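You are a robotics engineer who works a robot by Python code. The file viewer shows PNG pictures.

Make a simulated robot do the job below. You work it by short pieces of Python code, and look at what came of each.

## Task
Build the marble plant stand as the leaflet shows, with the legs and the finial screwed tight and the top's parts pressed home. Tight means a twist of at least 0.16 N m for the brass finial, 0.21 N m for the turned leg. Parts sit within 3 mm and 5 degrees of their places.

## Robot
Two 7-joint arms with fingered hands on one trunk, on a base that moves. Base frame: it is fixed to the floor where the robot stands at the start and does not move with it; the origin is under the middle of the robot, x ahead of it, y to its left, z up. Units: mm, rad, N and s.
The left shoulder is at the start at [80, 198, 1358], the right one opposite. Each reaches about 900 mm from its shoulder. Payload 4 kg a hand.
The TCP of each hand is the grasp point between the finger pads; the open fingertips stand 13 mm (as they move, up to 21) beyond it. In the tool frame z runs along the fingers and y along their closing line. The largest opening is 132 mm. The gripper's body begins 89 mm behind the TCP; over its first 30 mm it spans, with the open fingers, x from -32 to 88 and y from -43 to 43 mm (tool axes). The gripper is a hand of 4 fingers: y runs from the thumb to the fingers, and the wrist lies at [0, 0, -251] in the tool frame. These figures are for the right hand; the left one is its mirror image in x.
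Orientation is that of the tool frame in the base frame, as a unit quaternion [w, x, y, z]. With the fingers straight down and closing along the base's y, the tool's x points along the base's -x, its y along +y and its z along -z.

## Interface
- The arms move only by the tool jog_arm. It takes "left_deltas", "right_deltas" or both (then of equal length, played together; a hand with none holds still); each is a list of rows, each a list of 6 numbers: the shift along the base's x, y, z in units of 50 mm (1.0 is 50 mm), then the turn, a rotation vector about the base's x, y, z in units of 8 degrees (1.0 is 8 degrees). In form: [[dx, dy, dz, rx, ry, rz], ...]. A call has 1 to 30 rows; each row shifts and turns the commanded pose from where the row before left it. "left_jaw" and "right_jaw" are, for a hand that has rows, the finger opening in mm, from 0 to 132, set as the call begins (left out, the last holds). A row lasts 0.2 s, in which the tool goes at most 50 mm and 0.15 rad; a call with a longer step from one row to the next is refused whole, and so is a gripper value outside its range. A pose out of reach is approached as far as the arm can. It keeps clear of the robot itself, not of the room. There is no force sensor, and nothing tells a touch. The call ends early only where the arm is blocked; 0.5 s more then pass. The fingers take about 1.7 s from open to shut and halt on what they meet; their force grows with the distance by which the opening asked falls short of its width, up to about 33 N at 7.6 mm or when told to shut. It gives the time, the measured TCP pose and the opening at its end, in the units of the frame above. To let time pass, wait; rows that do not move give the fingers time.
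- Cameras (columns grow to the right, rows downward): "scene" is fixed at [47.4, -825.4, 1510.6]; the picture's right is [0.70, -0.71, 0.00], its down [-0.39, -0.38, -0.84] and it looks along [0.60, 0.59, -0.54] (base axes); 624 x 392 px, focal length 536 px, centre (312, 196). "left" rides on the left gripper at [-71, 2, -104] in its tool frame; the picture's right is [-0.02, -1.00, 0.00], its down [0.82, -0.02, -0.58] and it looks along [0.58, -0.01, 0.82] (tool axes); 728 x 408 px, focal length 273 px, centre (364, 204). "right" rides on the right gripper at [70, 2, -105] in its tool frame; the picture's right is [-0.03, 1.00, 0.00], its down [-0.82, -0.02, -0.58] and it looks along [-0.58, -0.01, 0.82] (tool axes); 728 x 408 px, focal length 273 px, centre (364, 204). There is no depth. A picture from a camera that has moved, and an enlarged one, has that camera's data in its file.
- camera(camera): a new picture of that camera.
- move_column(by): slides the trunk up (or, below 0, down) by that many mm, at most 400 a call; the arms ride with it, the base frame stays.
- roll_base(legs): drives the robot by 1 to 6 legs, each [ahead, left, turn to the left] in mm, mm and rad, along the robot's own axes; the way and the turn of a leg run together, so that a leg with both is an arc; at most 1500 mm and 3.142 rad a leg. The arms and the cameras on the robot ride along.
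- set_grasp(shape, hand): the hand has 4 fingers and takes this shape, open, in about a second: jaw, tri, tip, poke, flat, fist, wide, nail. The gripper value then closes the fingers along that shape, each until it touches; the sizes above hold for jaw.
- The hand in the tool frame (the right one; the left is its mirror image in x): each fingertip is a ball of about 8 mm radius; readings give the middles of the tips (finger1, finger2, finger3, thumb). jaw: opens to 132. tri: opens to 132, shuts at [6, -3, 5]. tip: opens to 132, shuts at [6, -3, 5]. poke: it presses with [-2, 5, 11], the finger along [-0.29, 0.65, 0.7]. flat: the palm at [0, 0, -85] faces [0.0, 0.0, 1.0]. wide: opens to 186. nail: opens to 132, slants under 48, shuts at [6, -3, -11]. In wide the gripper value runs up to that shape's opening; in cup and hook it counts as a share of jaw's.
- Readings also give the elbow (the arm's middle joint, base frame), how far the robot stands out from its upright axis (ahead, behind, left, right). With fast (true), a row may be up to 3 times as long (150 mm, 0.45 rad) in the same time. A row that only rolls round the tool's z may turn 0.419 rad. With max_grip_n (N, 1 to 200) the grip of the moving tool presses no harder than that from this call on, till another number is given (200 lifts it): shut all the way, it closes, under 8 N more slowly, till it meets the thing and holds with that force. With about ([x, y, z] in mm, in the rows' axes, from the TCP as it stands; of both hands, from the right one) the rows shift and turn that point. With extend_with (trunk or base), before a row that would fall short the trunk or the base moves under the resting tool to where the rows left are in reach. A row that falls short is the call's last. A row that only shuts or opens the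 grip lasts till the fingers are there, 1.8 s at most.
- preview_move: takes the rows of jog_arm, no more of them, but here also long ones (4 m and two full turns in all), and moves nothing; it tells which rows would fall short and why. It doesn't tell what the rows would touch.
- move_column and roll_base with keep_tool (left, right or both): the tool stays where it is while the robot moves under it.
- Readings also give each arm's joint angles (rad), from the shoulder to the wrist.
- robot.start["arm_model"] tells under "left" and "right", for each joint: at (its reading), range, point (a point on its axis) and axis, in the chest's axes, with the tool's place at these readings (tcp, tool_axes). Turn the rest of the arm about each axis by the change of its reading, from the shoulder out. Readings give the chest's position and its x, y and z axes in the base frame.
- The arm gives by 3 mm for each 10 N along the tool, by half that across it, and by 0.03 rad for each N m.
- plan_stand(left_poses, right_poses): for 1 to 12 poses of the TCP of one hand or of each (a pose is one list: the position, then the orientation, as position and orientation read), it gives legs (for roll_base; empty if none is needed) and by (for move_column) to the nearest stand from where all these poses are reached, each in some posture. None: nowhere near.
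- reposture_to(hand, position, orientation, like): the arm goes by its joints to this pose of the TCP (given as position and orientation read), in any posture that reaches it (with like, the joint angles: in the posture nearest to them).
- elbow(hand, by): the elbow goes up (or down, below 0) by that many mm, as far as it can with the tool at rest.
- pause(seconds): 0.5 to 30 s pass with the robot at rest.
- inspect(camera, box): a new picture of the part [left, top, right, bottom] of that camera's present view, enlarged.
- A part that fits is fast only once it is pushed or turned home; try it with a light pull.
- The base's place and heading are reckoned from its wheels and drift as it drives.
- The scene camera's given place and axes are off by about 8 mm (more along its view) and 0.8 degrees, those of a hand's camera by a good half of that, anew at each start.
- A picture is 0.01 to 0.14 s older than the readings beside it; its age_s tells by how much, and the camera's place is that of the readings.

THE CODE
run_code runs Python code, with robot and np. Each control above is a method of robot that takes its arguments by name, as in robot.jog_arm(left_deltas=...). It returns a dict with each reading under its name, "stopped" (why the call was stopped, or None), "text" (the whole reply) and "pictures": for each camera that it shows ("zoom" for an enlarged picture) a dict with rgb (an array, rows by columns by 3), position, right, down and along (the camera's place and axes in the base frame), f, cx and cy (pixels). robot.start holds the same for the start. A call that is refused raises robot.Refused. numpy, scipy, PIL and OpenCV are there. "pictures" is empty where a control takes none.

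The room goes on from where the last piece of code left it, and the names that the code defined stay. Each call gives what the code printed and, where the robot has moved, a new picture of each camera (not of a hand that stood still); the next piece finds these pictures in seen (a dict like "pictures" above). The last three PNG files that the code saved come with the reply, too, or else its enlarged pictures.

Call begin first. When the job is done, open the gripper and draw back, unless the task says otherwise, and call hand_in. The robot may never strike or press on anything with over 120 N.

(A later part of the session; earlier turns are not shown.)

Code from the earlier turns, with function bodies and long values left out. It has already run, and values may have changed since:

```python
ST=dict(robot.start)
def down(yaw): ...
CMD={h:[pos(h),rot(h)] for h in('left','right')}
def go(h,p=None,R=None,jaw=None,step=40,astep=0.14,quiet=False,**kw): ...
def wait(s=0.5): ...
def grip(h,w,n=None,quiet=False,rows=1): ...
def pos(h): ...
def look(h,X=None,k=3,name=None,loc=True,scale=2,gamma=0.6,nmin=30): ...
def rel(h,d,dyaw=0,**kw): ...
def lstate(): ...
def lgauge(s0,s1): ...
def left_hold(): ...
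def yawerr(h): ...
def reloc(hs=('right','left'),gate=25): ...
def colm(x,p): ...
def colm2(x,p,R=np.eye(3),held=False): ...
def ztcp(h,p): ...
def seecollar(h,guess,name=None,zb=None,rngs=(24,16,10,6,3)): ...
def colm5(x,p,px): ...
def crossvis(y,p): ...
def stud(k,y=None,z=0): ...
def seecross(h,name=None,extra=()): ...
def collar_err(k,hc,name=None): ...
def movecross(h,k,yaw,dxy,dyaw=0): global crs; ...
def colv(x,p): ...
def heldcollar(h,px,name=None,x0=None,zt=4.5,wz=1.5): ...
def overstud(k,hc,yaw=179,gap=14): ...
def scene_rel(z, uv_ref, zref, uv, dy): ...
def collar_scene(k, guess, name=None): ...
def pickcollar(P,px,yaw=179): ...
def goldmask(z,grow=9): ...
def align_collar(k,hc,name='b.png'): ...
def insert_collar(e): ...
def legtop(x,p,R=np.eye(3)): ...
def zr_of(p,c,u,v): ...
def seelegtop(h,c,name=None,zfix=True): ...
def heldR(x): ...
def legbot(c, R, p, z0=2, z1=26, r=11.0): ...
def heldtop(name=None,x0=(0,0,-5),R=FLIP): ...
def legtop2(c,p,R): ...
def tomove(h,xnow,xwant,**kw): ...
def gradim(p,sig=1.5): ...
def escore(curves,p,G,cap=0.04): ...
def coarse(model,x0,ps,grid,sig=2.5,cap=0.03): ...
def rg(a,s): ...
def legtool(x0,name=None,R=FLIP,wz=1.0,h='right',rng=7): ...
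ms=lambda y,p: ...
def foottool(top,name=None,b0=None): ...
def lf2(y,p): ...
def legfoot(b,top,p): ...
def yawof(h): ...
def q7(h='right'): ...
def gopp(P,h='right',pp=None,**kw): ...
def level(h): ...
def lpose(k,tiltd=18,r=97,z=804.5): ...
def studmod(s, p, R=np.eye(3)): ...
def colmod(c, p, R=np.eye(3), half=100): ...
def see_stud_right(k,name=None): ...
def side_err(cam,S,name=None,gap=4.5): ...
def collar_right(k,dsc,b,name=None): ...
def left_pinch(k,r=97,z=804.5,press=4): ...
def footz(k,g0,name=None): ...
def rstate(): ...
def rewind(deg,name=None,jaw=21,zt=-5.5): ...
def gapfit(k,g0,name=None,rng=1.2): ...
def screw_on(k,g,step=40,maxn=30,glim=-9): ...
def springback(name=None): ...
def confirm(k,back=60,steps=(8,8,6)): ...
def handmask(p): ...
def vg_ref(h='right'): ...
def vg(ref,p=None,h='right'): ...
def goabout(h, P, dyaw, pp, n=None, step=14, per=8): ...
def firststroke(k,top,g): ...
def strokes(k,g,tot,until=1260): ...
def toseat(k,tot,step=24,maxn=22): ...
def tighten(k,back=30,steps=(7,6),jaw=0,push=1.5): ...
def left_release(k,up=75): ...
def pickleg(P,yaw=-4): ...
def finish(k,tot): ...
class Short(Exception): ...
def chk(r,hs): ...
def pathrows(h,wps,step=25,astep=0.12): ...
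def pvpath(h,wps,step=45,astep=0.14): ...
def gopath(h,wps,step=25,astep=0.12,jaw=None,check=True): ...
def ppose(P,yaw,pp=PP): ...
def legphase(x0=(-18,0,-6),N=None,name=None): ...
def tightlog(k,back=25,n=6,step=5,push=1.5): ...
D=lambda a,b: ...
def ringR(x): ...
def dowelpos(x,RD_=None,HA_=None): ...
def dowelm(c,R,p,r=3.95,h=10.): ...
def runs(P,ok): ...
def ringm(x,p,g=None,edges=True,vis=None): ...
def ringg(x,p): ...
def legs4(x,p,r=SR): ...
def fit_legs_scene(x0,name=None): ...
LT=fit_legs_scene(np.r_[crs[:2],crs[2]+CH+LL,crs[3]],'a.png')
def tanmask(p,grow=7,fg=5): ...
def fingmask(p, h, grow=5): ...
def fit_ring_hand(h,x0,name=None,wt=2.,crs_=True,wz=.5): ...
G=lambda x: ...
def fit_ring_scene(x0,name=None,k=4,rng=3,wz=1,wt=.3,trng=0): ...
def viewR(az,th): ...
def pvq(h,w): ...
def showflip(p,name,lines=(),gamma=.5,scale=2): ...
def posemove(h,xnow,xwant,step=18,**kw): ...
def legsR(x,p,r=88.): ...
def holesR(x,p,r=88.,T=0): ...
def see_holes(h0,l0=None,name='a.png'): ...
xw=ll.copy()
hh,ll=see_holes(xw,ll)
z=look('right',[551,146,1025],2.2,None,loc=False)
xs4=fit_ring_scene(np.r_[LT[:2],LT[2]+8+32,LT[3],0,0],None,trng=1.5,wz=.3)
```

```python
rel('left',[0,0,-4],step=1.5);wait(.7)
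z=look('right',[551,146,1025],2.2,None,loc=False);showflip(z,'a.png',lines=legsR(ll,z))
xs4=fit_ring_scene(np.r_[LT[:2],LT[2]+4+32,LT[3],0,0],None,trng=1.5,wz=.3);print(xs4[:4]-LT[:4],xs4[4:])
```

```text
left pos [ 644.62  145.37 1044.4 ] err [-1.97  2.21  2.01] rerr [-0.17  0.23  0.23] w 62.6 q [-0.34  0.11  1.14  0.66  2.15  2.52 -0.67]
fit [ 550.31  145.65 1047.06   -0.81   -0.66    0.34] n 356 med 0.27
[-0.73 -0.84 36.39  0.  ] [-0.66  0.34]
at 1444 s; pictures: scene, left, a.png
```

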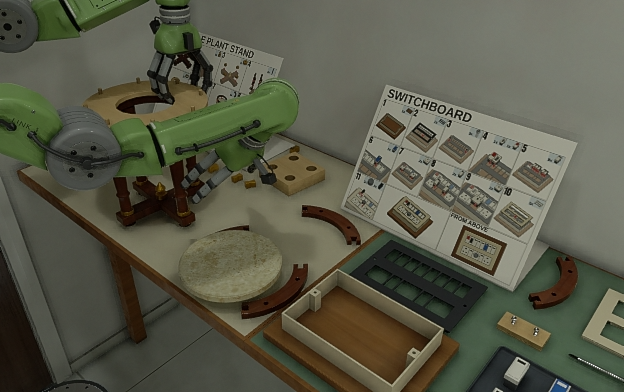

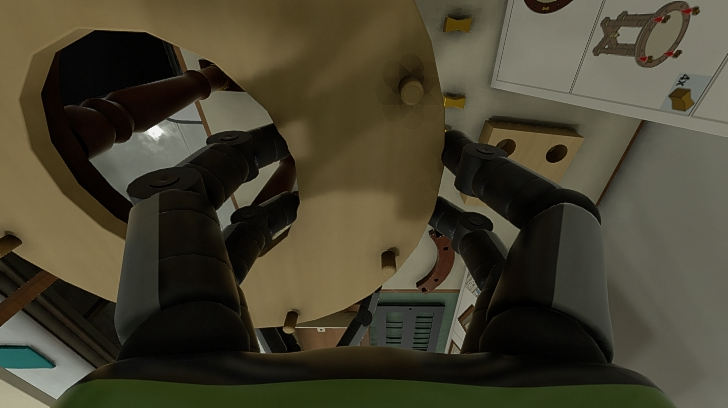

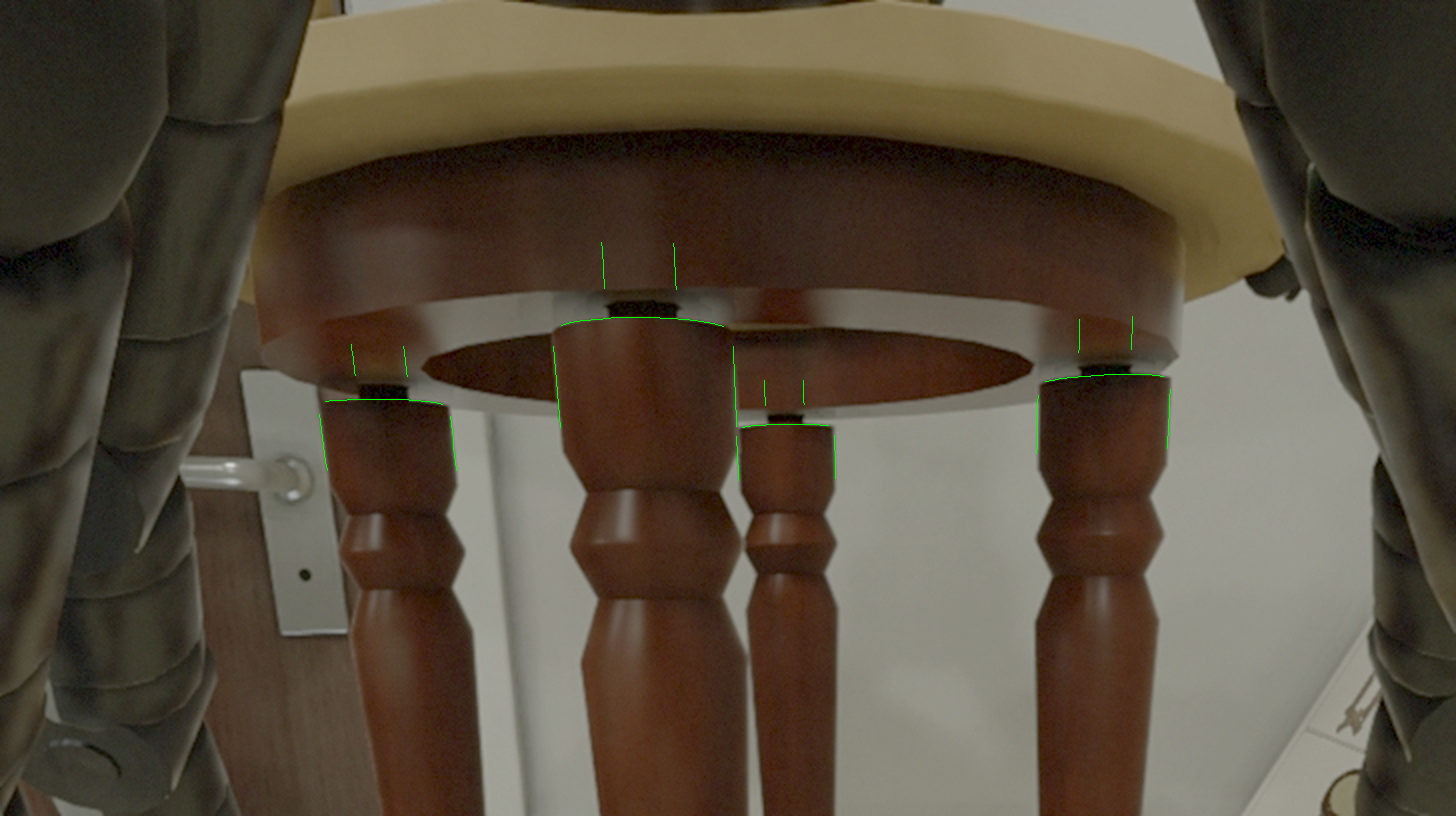

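```python
rel('left',[0,0,-2],step=1);wait(.5)
grip('left',92);wait(.7)
z=look('right',[551,146,1025],2.2,None,loc=False);showflip(z,'a.png',lines=legsR(ll,z))
xs4=fit_ring_scene(np.r_[LT[:2],LT[2]+2+32,LT[3],0,0],None,trng=1.5,wz=.3);print(xs4[:4]-LT[:4],xs4[4:])
```

```text
left pos [ 645.62  145.38 1041.4 ] err [-0.97  2.22  1.01] rerr [-0.16  0.4   0.23] w 62.6 q [-0.34  0.11  1.14  0.66  2.15  2.51 -0.66]
left w 90.4 [[-18.4, 53.6, 6.0], [18.4, 53.9, 5.1], [17.4, -53.9, 4.5], [-17.8, -54.4, 4.6]]
fit [ 550.97  146.18 1042.89   -0.71   -0.39   -0.05] n 335 med 0.26
[-0.07 -0.3  32.22  0.1 ] [-0.39 -0.05]
at 1447 s; pictures: scene, left, a.png
```

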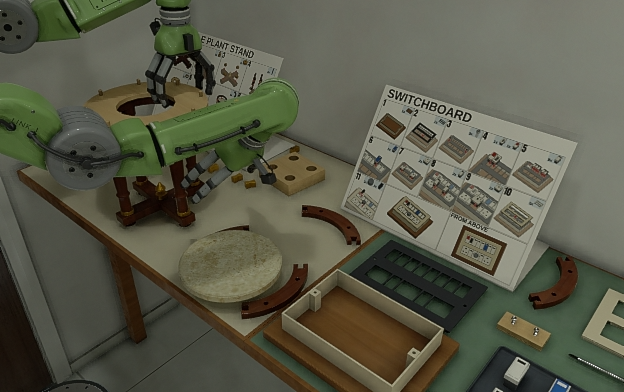

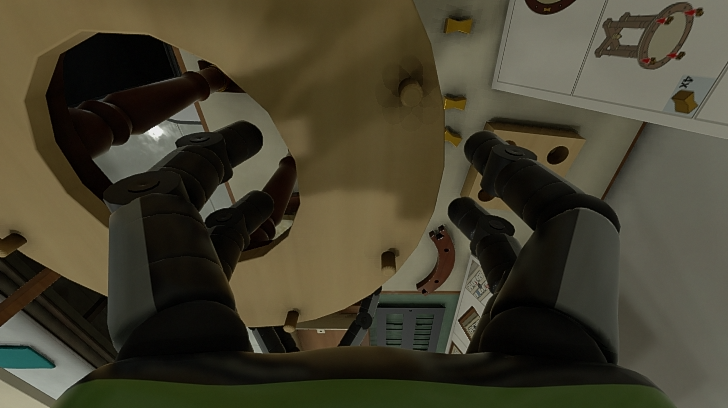

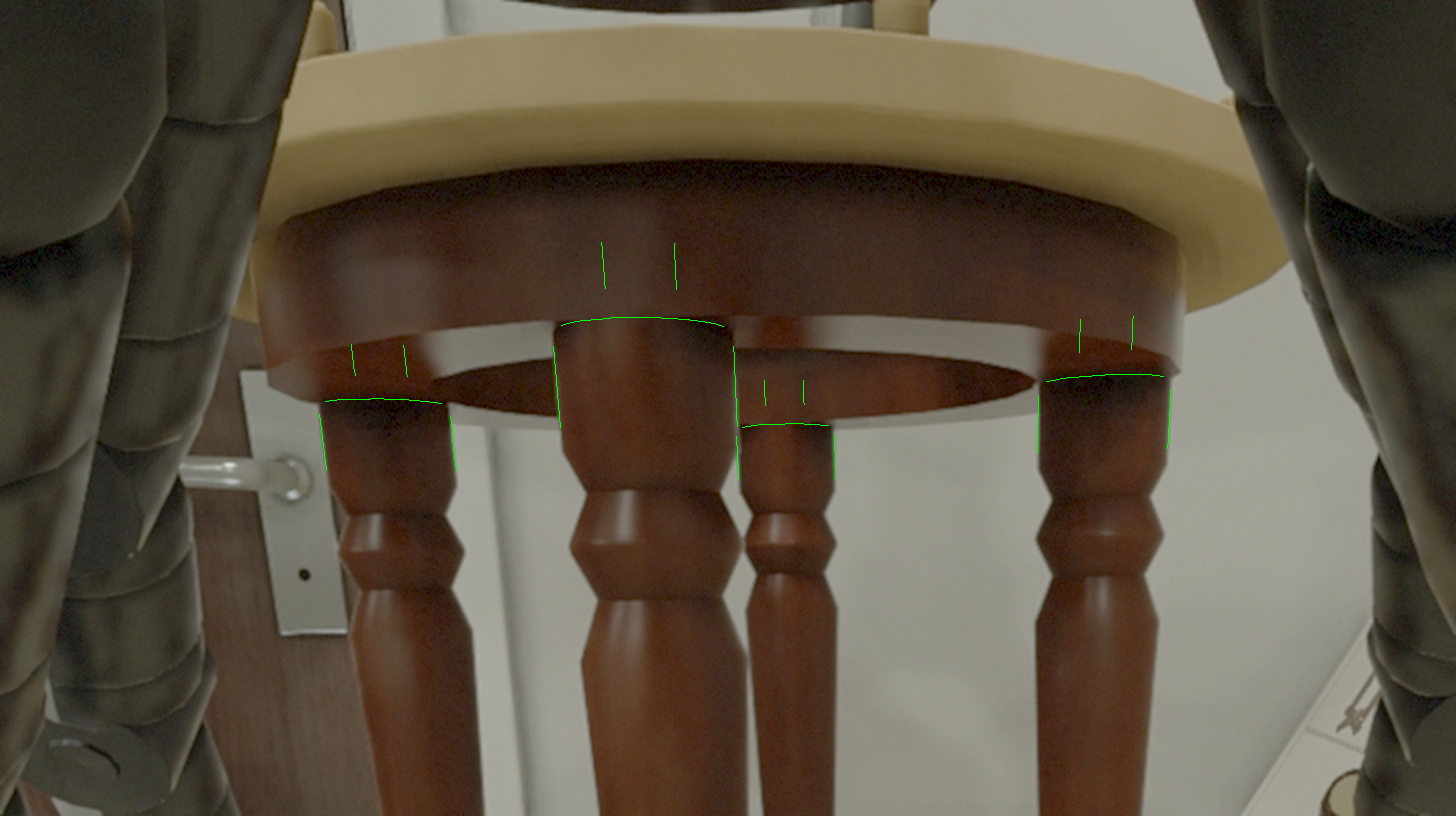

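```python
rel('left',[0,0,35],step=10);grip('left',0);wait(1.0);print(ST['left_fingertips'])
zr0=look('right',[551,58,1012],6,None,loc=False);showflip(zr0,'a.png')
zr1=look('right',[639,146,1012],6,None,loc=False);showflip(zr1,'b.png')
```

```text
left pos [ 644.72  145.37 1077.2 ] err [-1.87  2.21  1.81] rerr [-0.17  0.23  0.23] w 90.4 q [-0.34  0.12  1.25  0.58  2.08  2.61 -0.74]
left w 0.1 [[-17.4, 4.3, 5.4], [18.0, 6.0, 4.4], [17.8, -5.7, 5.8], [-17.6, -6.6, 4.7]]
[[-17.4, 4.3, 5.4], [17.6, 4.9, 5.2], [18.0, -4.0, 5.2], [-19.2, -5.1, 3.6]]
at 1453 s; pictures: scene, left, a.png, b.png
```

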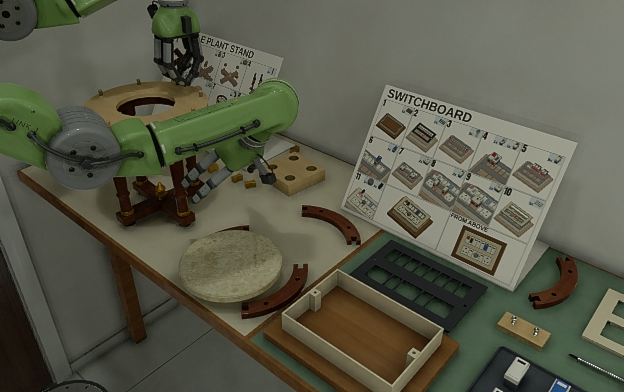

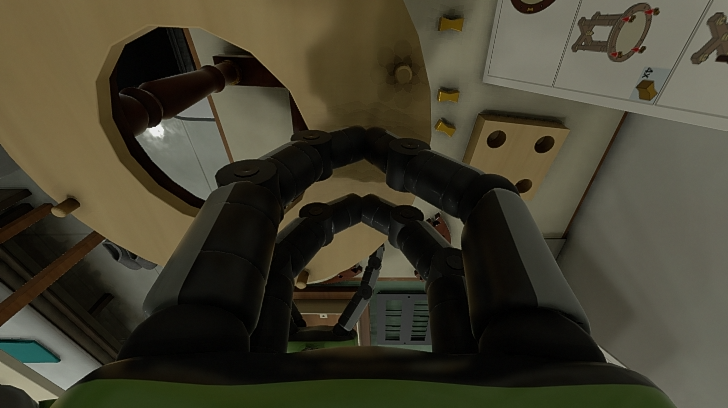

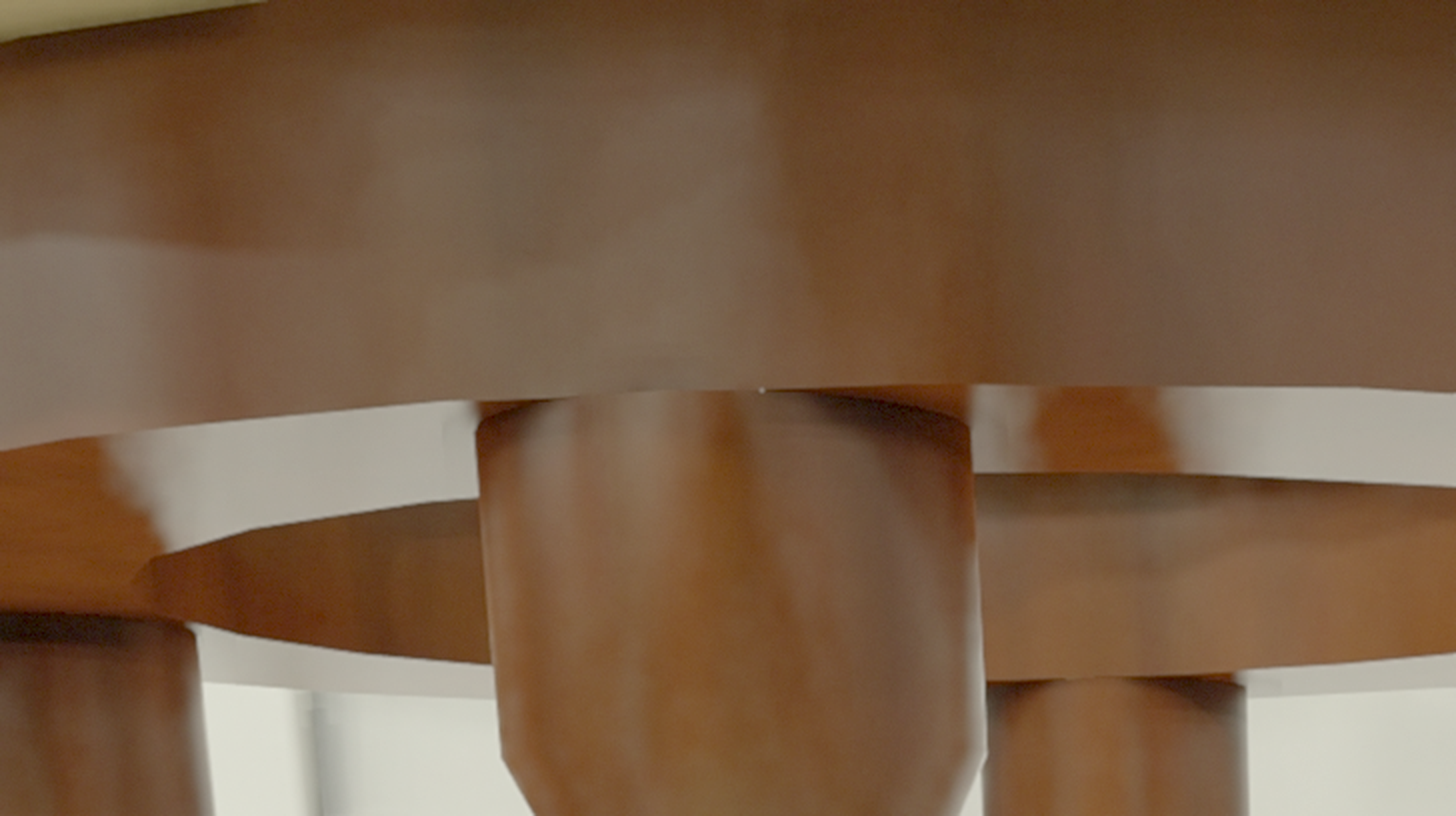

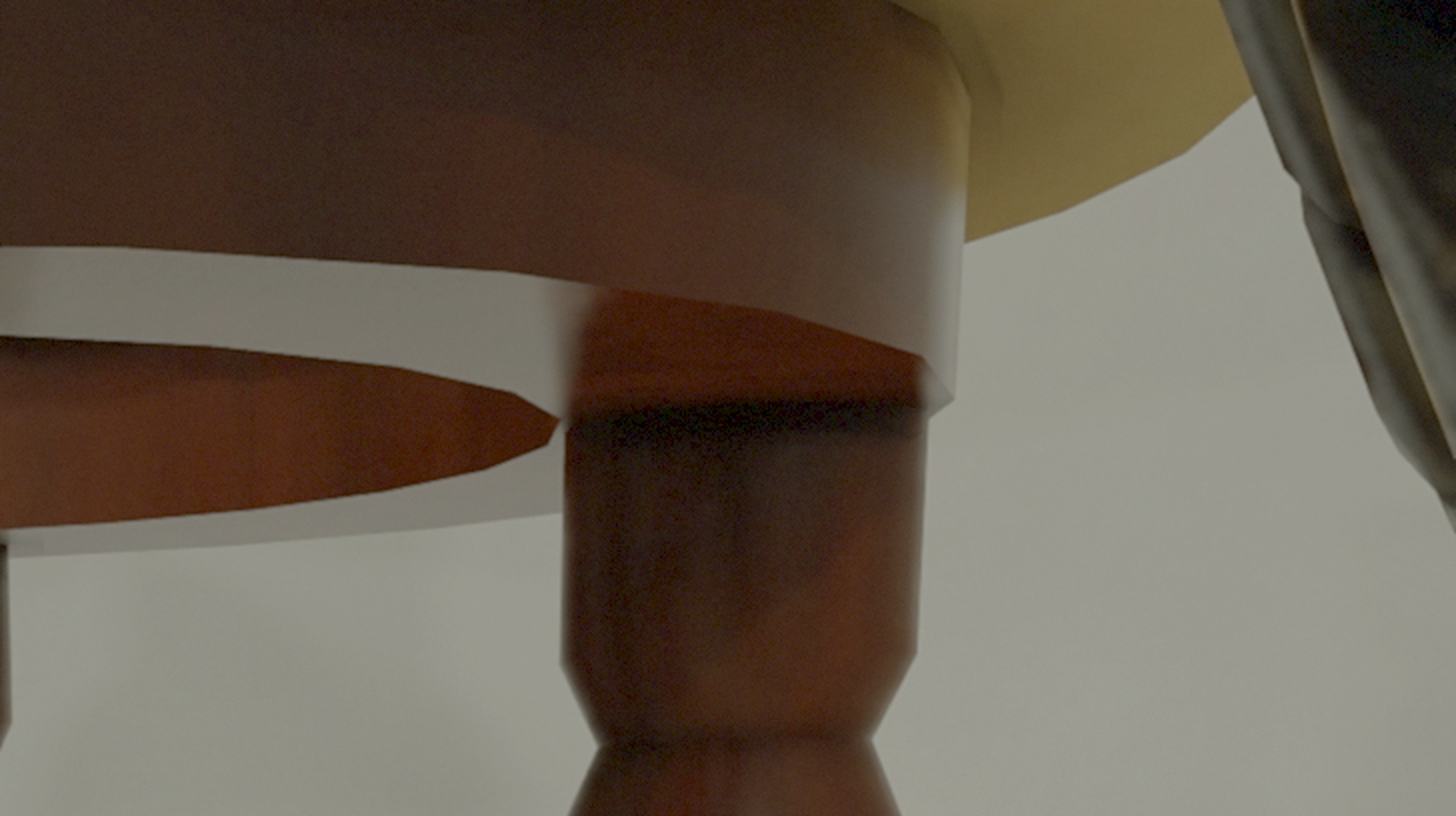

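```python
def press(h,ztouch,F=35,maxover=22,pre=4,step=3,up=25,verbose=True):
    # vertical press from the present xy; ztouch = expected TCP reading at first touch
    e0=pos(h)[2]-CMD[h][0][2]
    rel(h,[0,0,ztouch+pre-pos(h)[2]],step=6,quiet=True);wait(.5)
    e0=pos(h)[2]-CMD[h][0][2];z0=CMD[h][0][2]-pre;log=[]
    rel(h,[0,0,-pre-3],step=1.5,quiet=True)
    while True:
        wait(.5);d=pos(h)[2]-CMD[h][0][2]-e0;log.append((round(z0-CMD[h][0][2],1),round(pos(h)[2],1),round(d/.3)))
        if d/.3>=F or z0-CMD[h][0][2]>=maxover: break
        rel(h,[0,0,-min(step,max(1.5,(F-d/.3)*.35))],step=1.5,quiet=True)
    print(h,'press',log,pos(h),np.round(ST[h+'_fingertips'],0).tolist())
    if up: rel(h,[0,0,z0+2-CMD[h][0][2]],step=4,quiet=True);rel(h,[0,0,up-2],step=12,quiet=True)
Rl=CMD['left'][1]
go('left',[551+82+4,146-1,1075],down(89.2));
press('left',1054,F=35,up=0)
z=look('right',[551,146,1025],2.2,None,loc=False);showflip(z,'a.png',lines=legsR(ll,z))
rel('left',[0,0,12],step=4,quiet=True);go('left',[637,145,1078],step=10)
```

```text
left pos [ 634.11  146.93 1076.  ] err [-2.89  1.93  1.  ] rerr [-0.08  0.08 -0.12] w 0.1 q [-0.35  0.04  1.29  0.65  2.08  2.6  -0.73]
left press [(np.float64(3.0), np.float64(1056.7), 20), (np.float64(6.0), np.float64(1056.5), 30), (np.float64(7.9), np.float64(1056.5), 36)] [ 635.22  145.54 1056.5 ] [[-18.0, 4.0, 4.0], [18.0, 5.0, 5.0], [18.0, -4.0, 5.0], [-18.0, -5.0, 4.0]]
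left pos [ 635.92  145.94 1078.8 ] err [-1.08  0.94  0.8 ] rerr [-0.16  0.32 -0.12] w 0.1 q [-0.35  0.04  1.29  0.64  2.07  2.62 -0.74]
at 1462 s; pictures: scene, left, a.png
```

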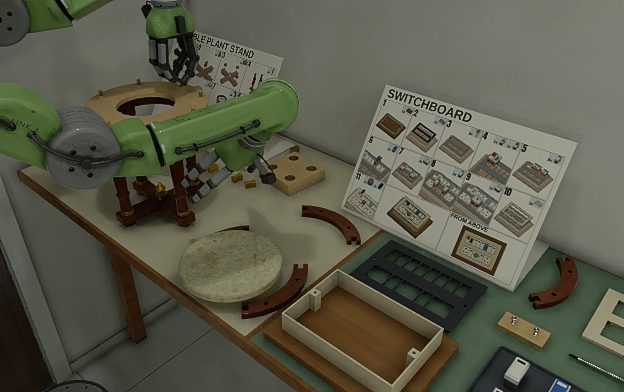

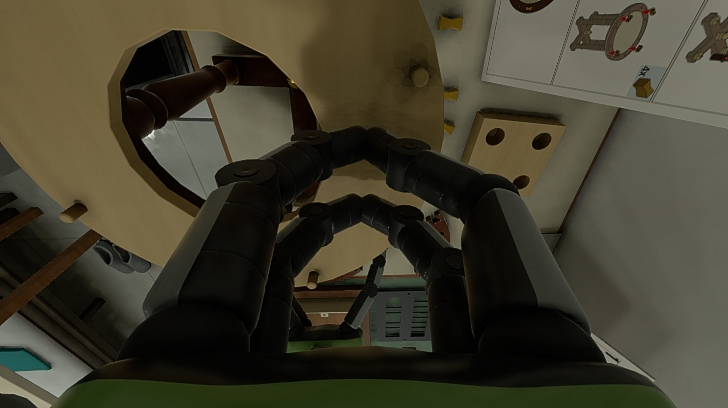

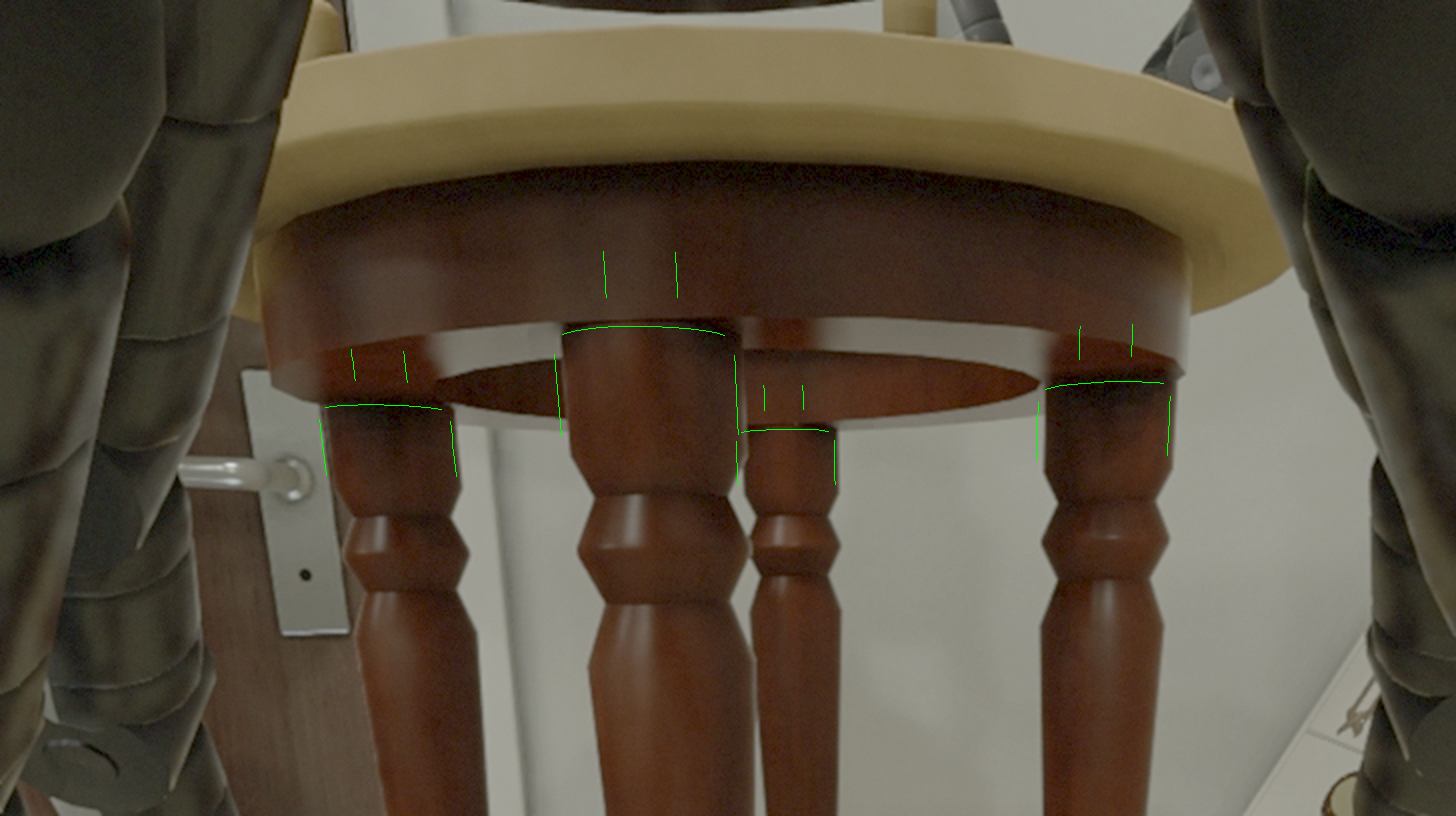

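```python
for P in ([555,146-83,1078],[555,146+83,1078],[555-82,146,1078]):
    if not pvpath('left',[(np.array(P,float),down(89.2))]): print('skip',P);continue
    go('left',P,down(89.2),step=25);press('left',1056.7,F=35,up=22)
z=look('right',[551,146,1025],2.2,None,loc=False);showflip(z,'a.png',lines=legsR(ll,z))
```

```text
every row is in reach
left pos [ 550.73   64.02 1078.1 ] err [-4.27  1.02  0.1 ] rerr [-0.16  0.16 -0.12] w 0.1 q [-0.6  -0.17  1.44  0.73  2.02  2.67 -0.54]
left press [(np.float64(3.0), np.float64(1056.8), 8), (np.float64(6.0), np.float64(1056.7), 18), (np.float64(9.0), np.float64(1056.6), 27), (np.float64(11.7), np.float64(1056.5), 36)] [ 552.12   64.62 1056.5 ] [[-17.0, 4.0, 5.0], [18.0, 5.0, 5.0], [18.0, -4.0, 5.0], [-18.0, -5.0, 4.0]]
every row is in reach
left pos [ 553.69  232.53 1078.2 ] err [-1.31  3.53  0.2 ] rerr [-0.32  0.16 -0.12] w 0.1 q [-0.21 -0.53  1.65  0.91  1.96  2.75 -0.99]
left press [(np.float64(3.0), np.float64(1056.6), 9), (np.float64(6.0), np.float64(1056.5), 19), (np.float64(9.0), np.float64(1056.5), 29), (np.float64(11.2), np.float64(1056.4), 36)] [ 553.09  232.03 1056.4 ] [[-17.0, 4.0, 5.0], [18.0, 5.0, 5.0], [18.0, -4.0, 5.0], [-18.0, -5.0, 4.0]]
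every row is in reach
left pos [ 469.31  146.91 1078.3 ] err [-3.69  0.91  0.3 ] rerr [-0.16 -0.32 -0.04] w 0.1 q [-0.53 -0.78  1.68  1.16  1.83  2.88 -0.8 ]
left press [(np.float64(3.0), np.float64(1056.5), 10), (np.float64(6.0), np.float64(1056.4), 20), (np.float64(9.0), np.float64(1056.3), 30), (np.float64(10.9), np.float64(1056.3), 36)] [ 469.51  147.41 1056.3 ] [[-18.0, 4.0, 4.0], [18.0, 5.0, 5.0], [18.0, -4.0, 5.0], [-18.0, -5.0, 4.0]]
at 1492 s; pictures: scene, left, a.png
```

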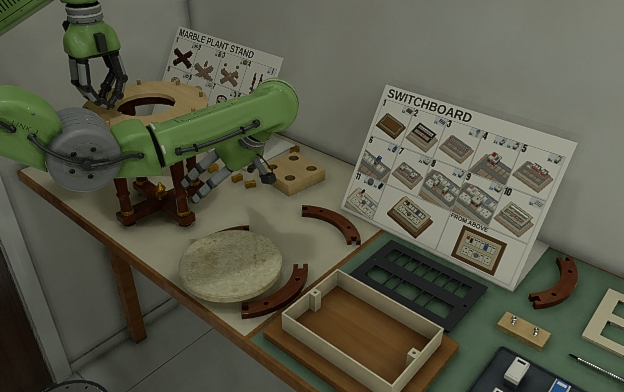

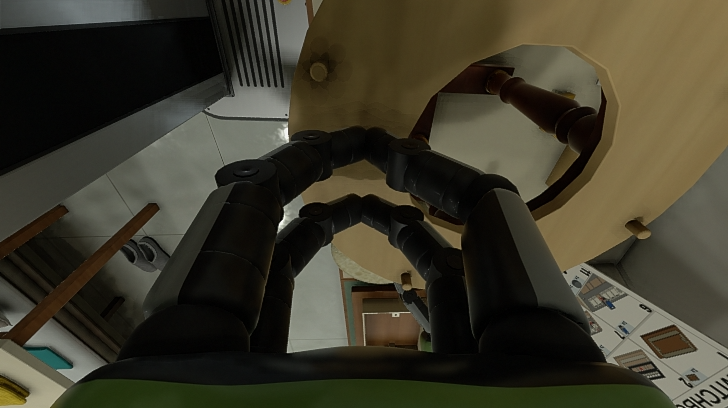

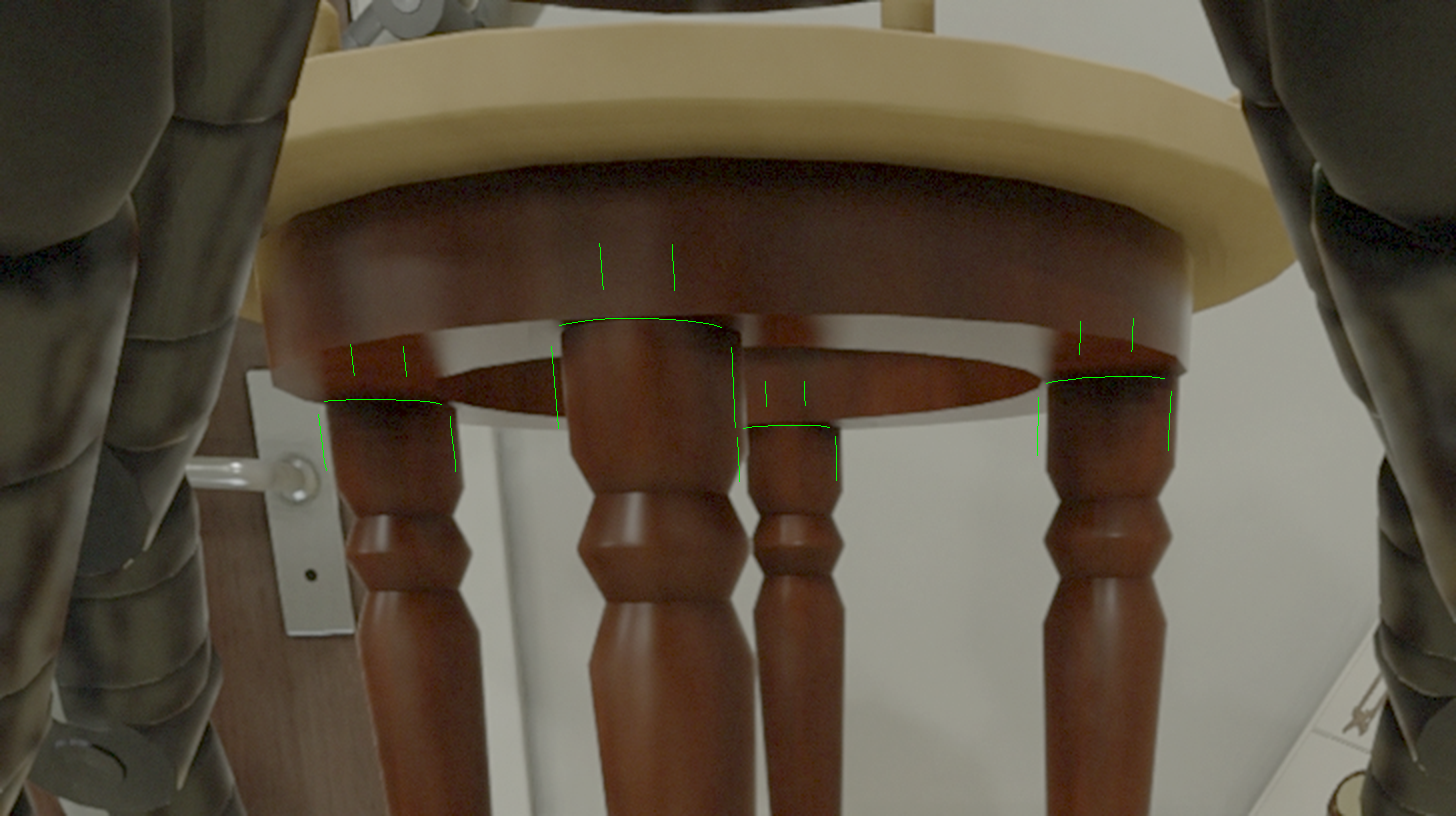

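```python
go('left',[646.6+1.2,143.2,1080],down(89.2),step=25,jaw=92);wait(1.2)
xr=fit_ring_scene(np.r_[LT[:2],LT[2]+32,LT[3],0,0],None,wz=1);print(xr)
rel('left',[0,0,1046-pos('left')[2]],step=8);wait(.5)
x,tp,tR=fit_ring_hand('left',xr+[3,0,0,0,0,0],'b.png');print(G(x)-tp)
```

```text
left pos [ 645.92  146.38 1080.7 ] err [-1.88  3.18  0.7 ] rerr [0.   0.32 0.53] w 89.4 q [-0.34  0.09  1.29  0.58  2.11  2.57 -0.7 ]
fit [ 550.41  145.24 1043.41   -0.78   -0.42   -0.07] n 361 med 0.26
[ 550.41  145.24 1043.41   -0.78   -0.42   -0.07]
left pos [ 646.32  144.58 1045.9 ] err [-1.48  1.38  1.4 ] rerr [0.   0.32 0.53] w 89.4 q [-0.35  0.08  1.17  0.66  2.18  2.47 -0.62]
fit [ 553.51  145.61 1044.55   -0.95   -0.33    0.05] n 223 med 0.24
[-0.66 -1.02 -2.15]
at 1497 s; pictures: scene, left, b.png
```

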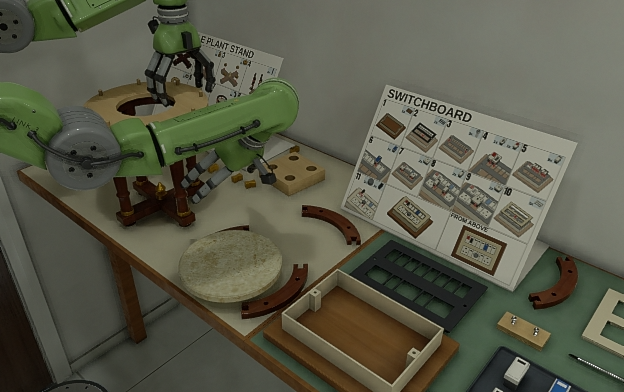

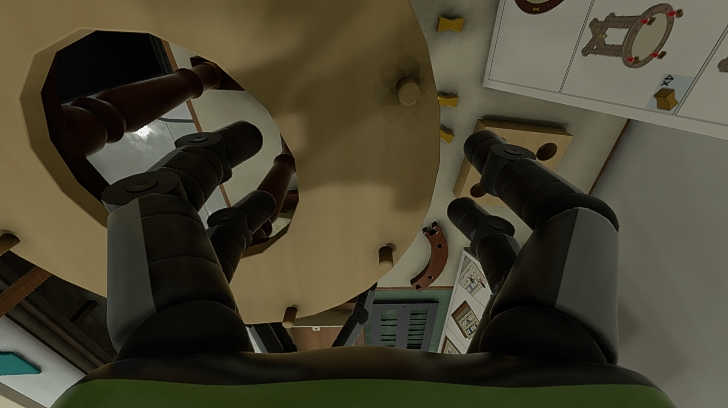

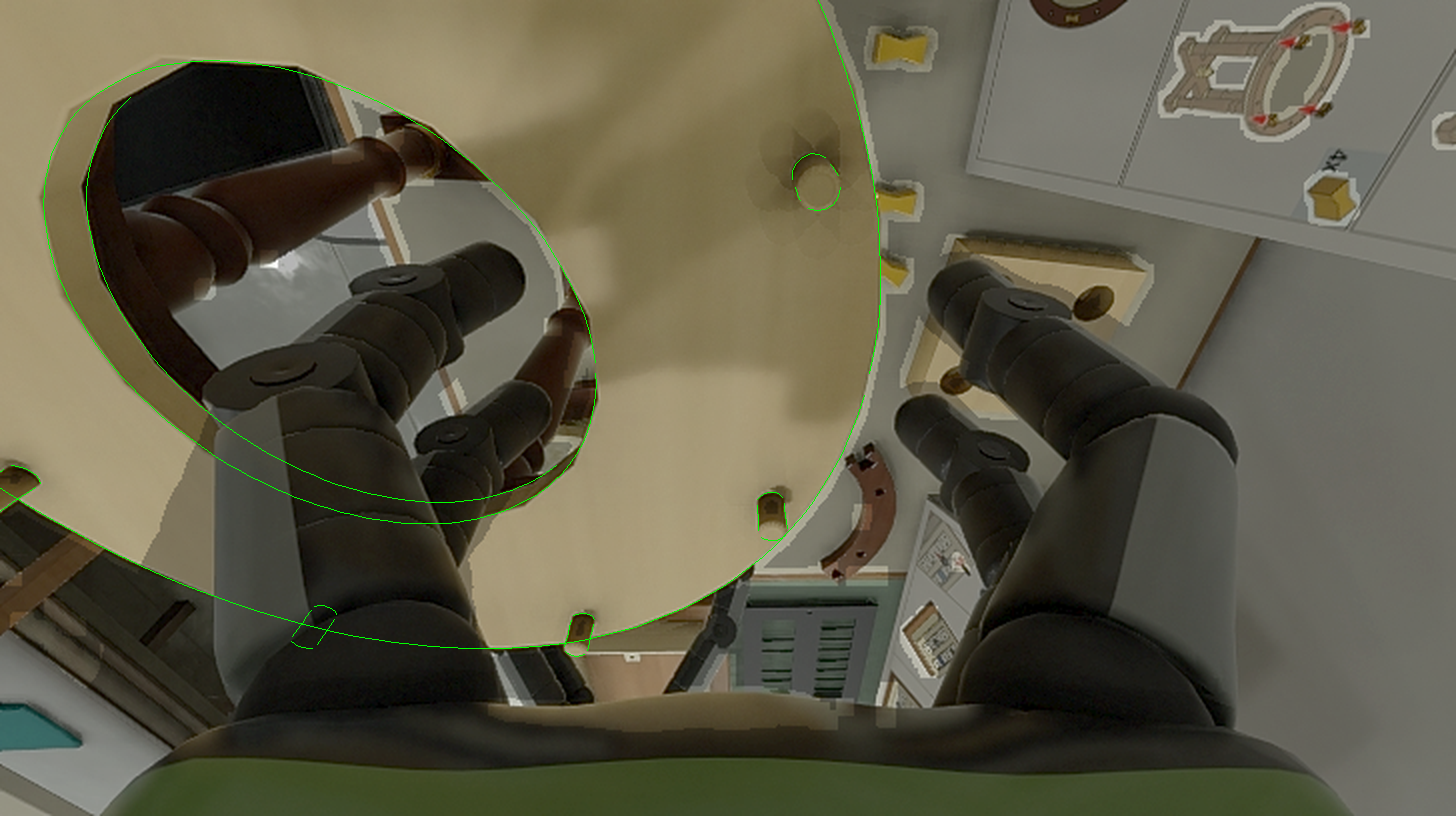

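```python
rel('left',[-0.7,-0.5,-1.5],quiet=True);grip('left',70,n=15);grip('left',52,n=15);wait(1.0)
z0=look('right',[551,146,930],1.25,None,loc=False)
rel('left',[0,0,5],step=1);wait(.7)
z1=look('right',[551,146,930],1.25,None,loc=False);showflip(z1,'a.png')
z2=look('right',[551,146,1025],2.2,None,loc=False);showflip(z2,'b.png')
z3=look('right',[600,146,800],4,None,loc=False);showflip(z3,'c.png')
print(fit_ring_scene(xr,None,wz=.3,wt=.1,trng=1.5)-xr)
```

```text
left w 69.8 [[-18.8, 42.1, 5.0], [18.0, 41.6, 5.0], [18.3, -42.9, 4.7], [-18.4, -42.6, 5.6]]
left w 66.8 [[-18.0, 40.9, 5.3], [17.7, 39.3, 5.0], [17.5, -41.5, 5.3], [-18.2, -41.6, 5.7]]
left pos [ 644.92  145.37 1045.3 ] err [-2.18  2.67 -2.7 ] rerr [-0.08  0.24  0.37] w 63.8 q [-0.35  0.07  1.18  0.67  2.18  2.47 -0.62]
fit [ 550.89  145.37 1044.12   -0.71   -0.46   -0.48] n 329 med 0.26
[ 0.48  0.13  0.7   0.08 -0.04 -0.41]
at 1503 s; pictures: scene, left, a.png, b.png, c.png
```

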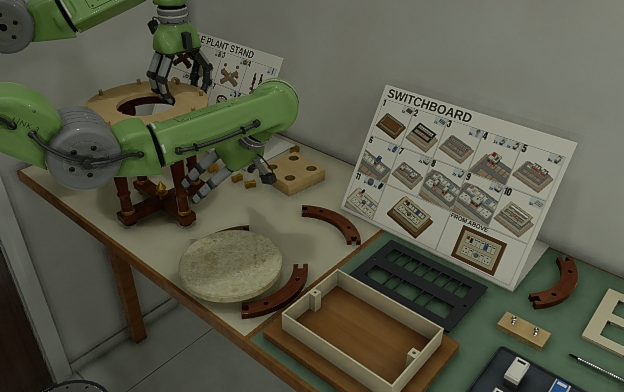

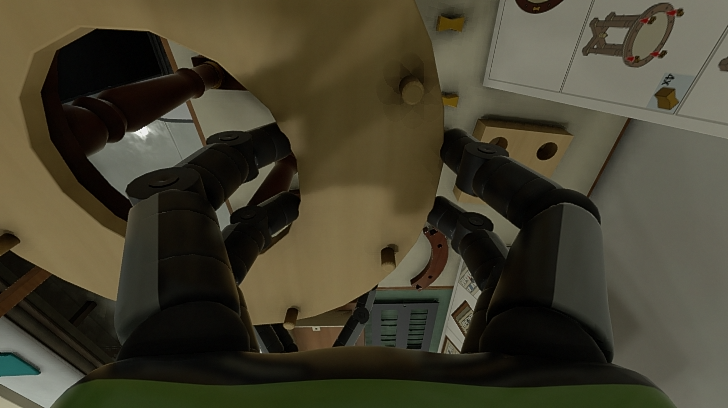

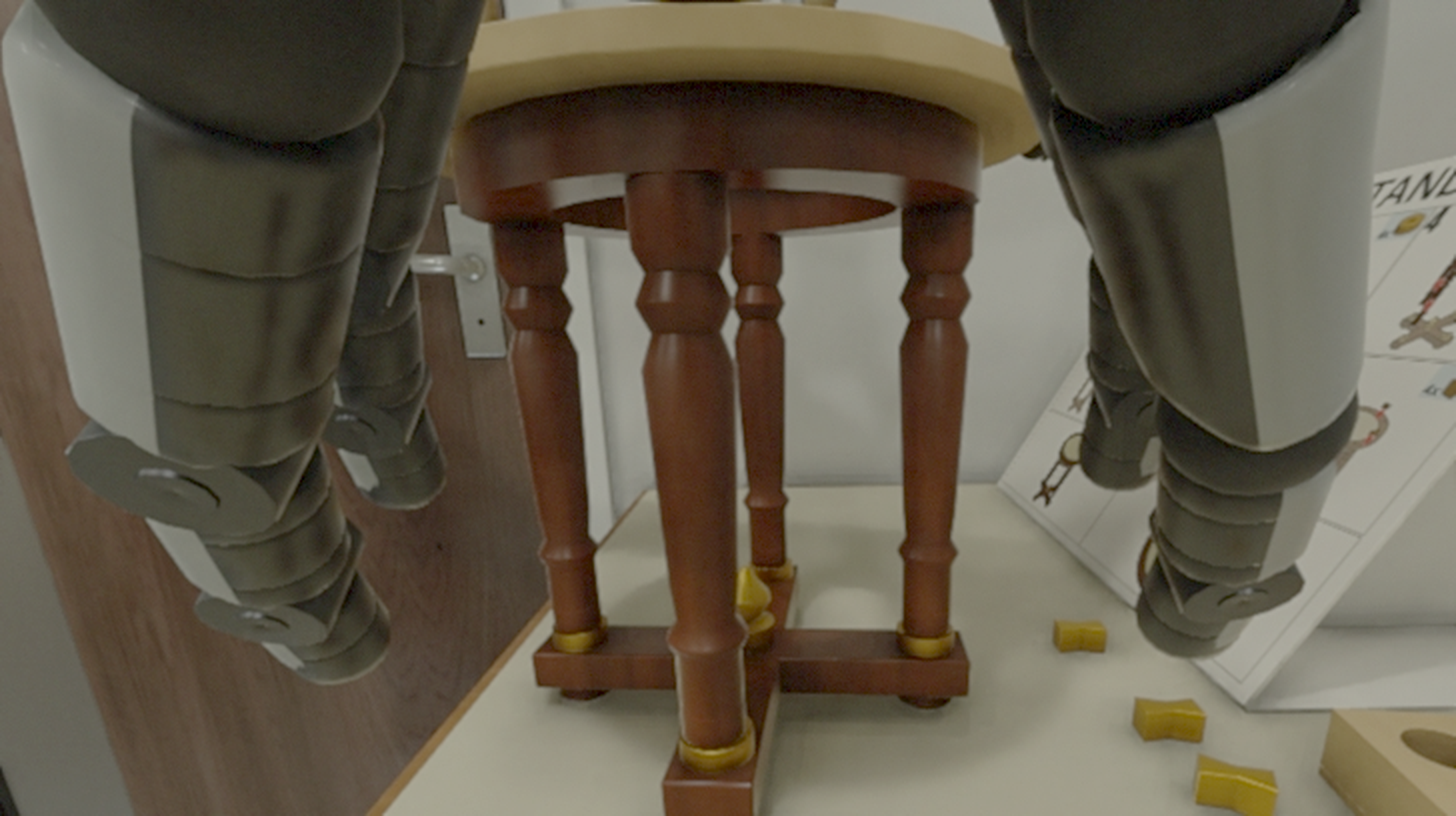

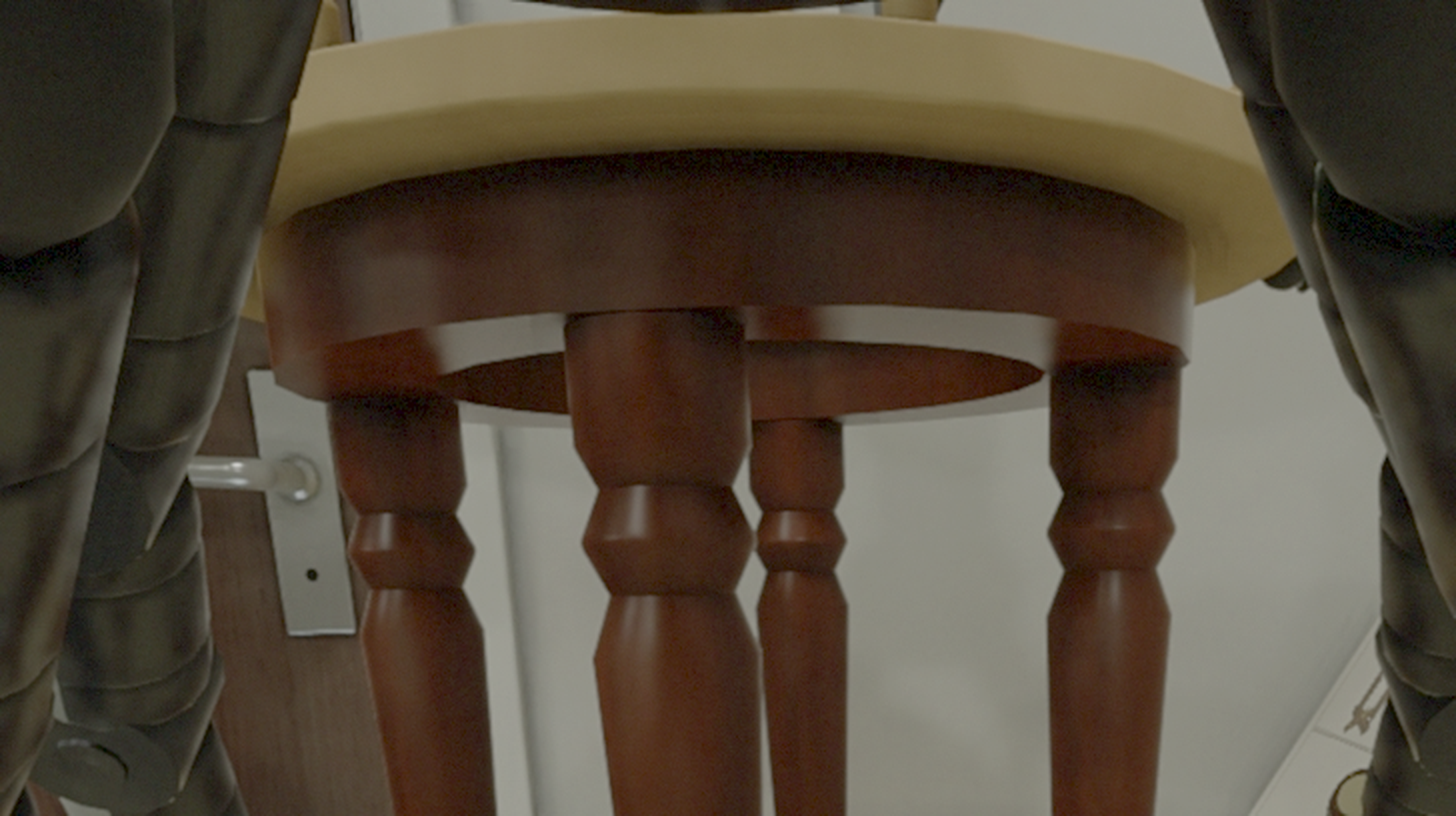

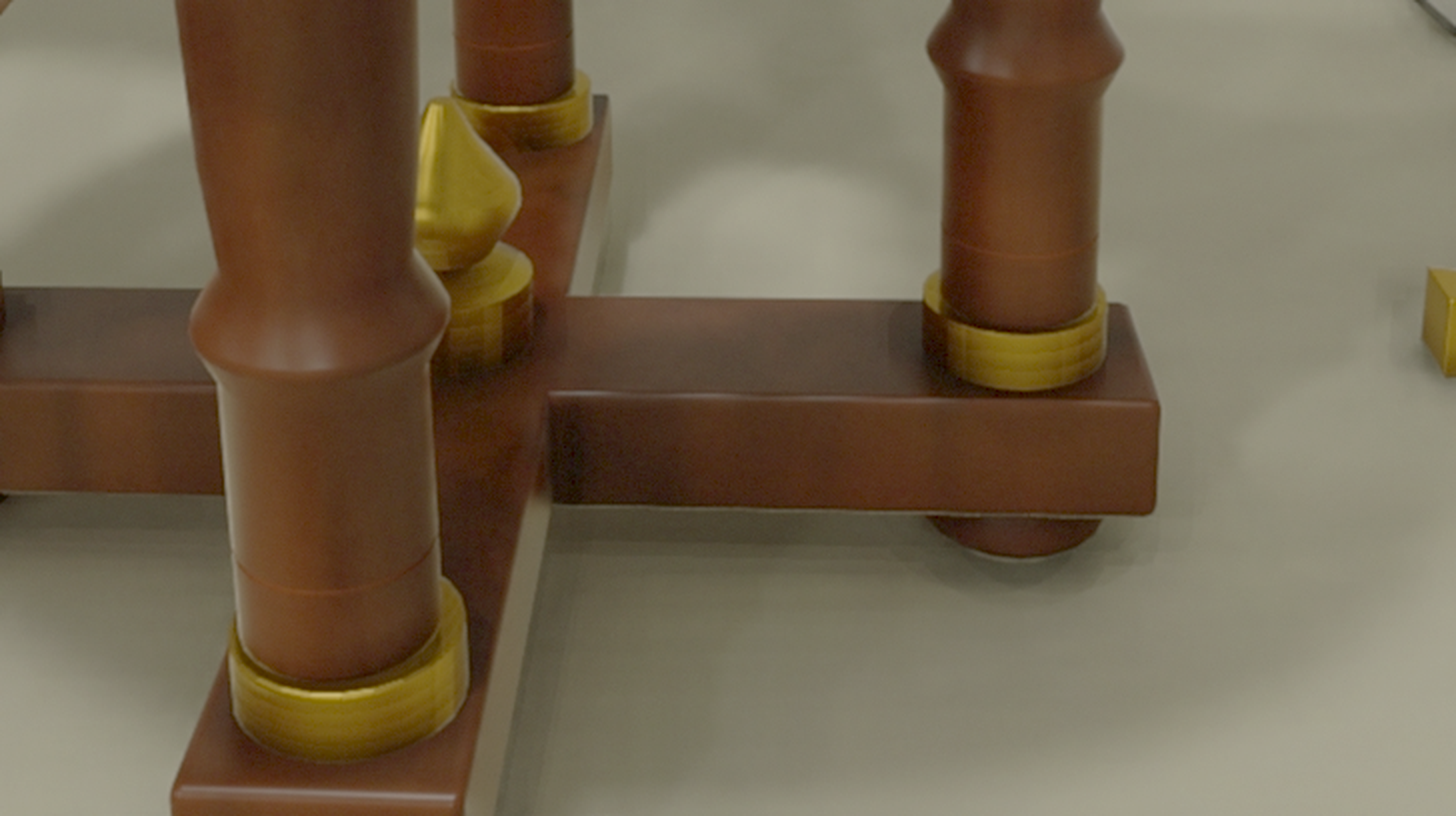

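```python
rel('left',[0,0,-5],step=1);wait(.5);grip('left',72,n=15);grip('left',92,n=200);wait(.7)
rel('left',[0,0,45],step=10)
# right hand: back and upright, over the marble
w=[(np.array([590,-90,950.]),viewR(95,30)),(np.array([590,-230,960.]),viewR(110,0))]
gopath('right',w,step=25,astep=0.12);wait(.5)
xr=fit_ring_scene(xr,'b.png',wz=.3);print(xr)
```

```text
left pos [ 645.92  144.58 1044.8 ] err [-1.18  1.88  1.8 ] rerr [-0.16  0.16  0.45] w 63.8 q [-0.35  0.07  1.17  0.67  2.19  2.46 -0.61]
left w 71.9 [[-18.5, 42.4, 5.3], [18.4, 42.6, 5.0], [18.2, -44.7, 4.9], [-17.8, -45.3, 4.9]]
left w 89.1 [[-18.1, 52.4, 4.1], [18.7, 53.5, 5.0], [17.8, -53.7, 4.6], [-18.4, -54.6, 4.5]]
left pos [ 644.82  145.67 1088.5 ] err [-2.28  2.97  0.5 ] rerr [-0.16  0.16  0.37] w 89.1 q [-0.35  0.09  1.31  0.57  2.09  2.59 -0.72]
every row is in reach
right pos [ 590.23 -228.84  963.6 ] err [0.23 1.16 3.6 ] rerr [0.16 0.03 0.01] w 132.2 q [ 0.35 -0.15  0.98  1.04  2.26  2.37 -1.59]
fit [ 552.96  146.6  1042.31   -0.81   -0.05   -0.16] n 119 med 0.26
[ 552.96  146.6  1042.31   -0.81   -0.05   -0.16]
at 1511 s; pictures: scene, right, left, b.png
```

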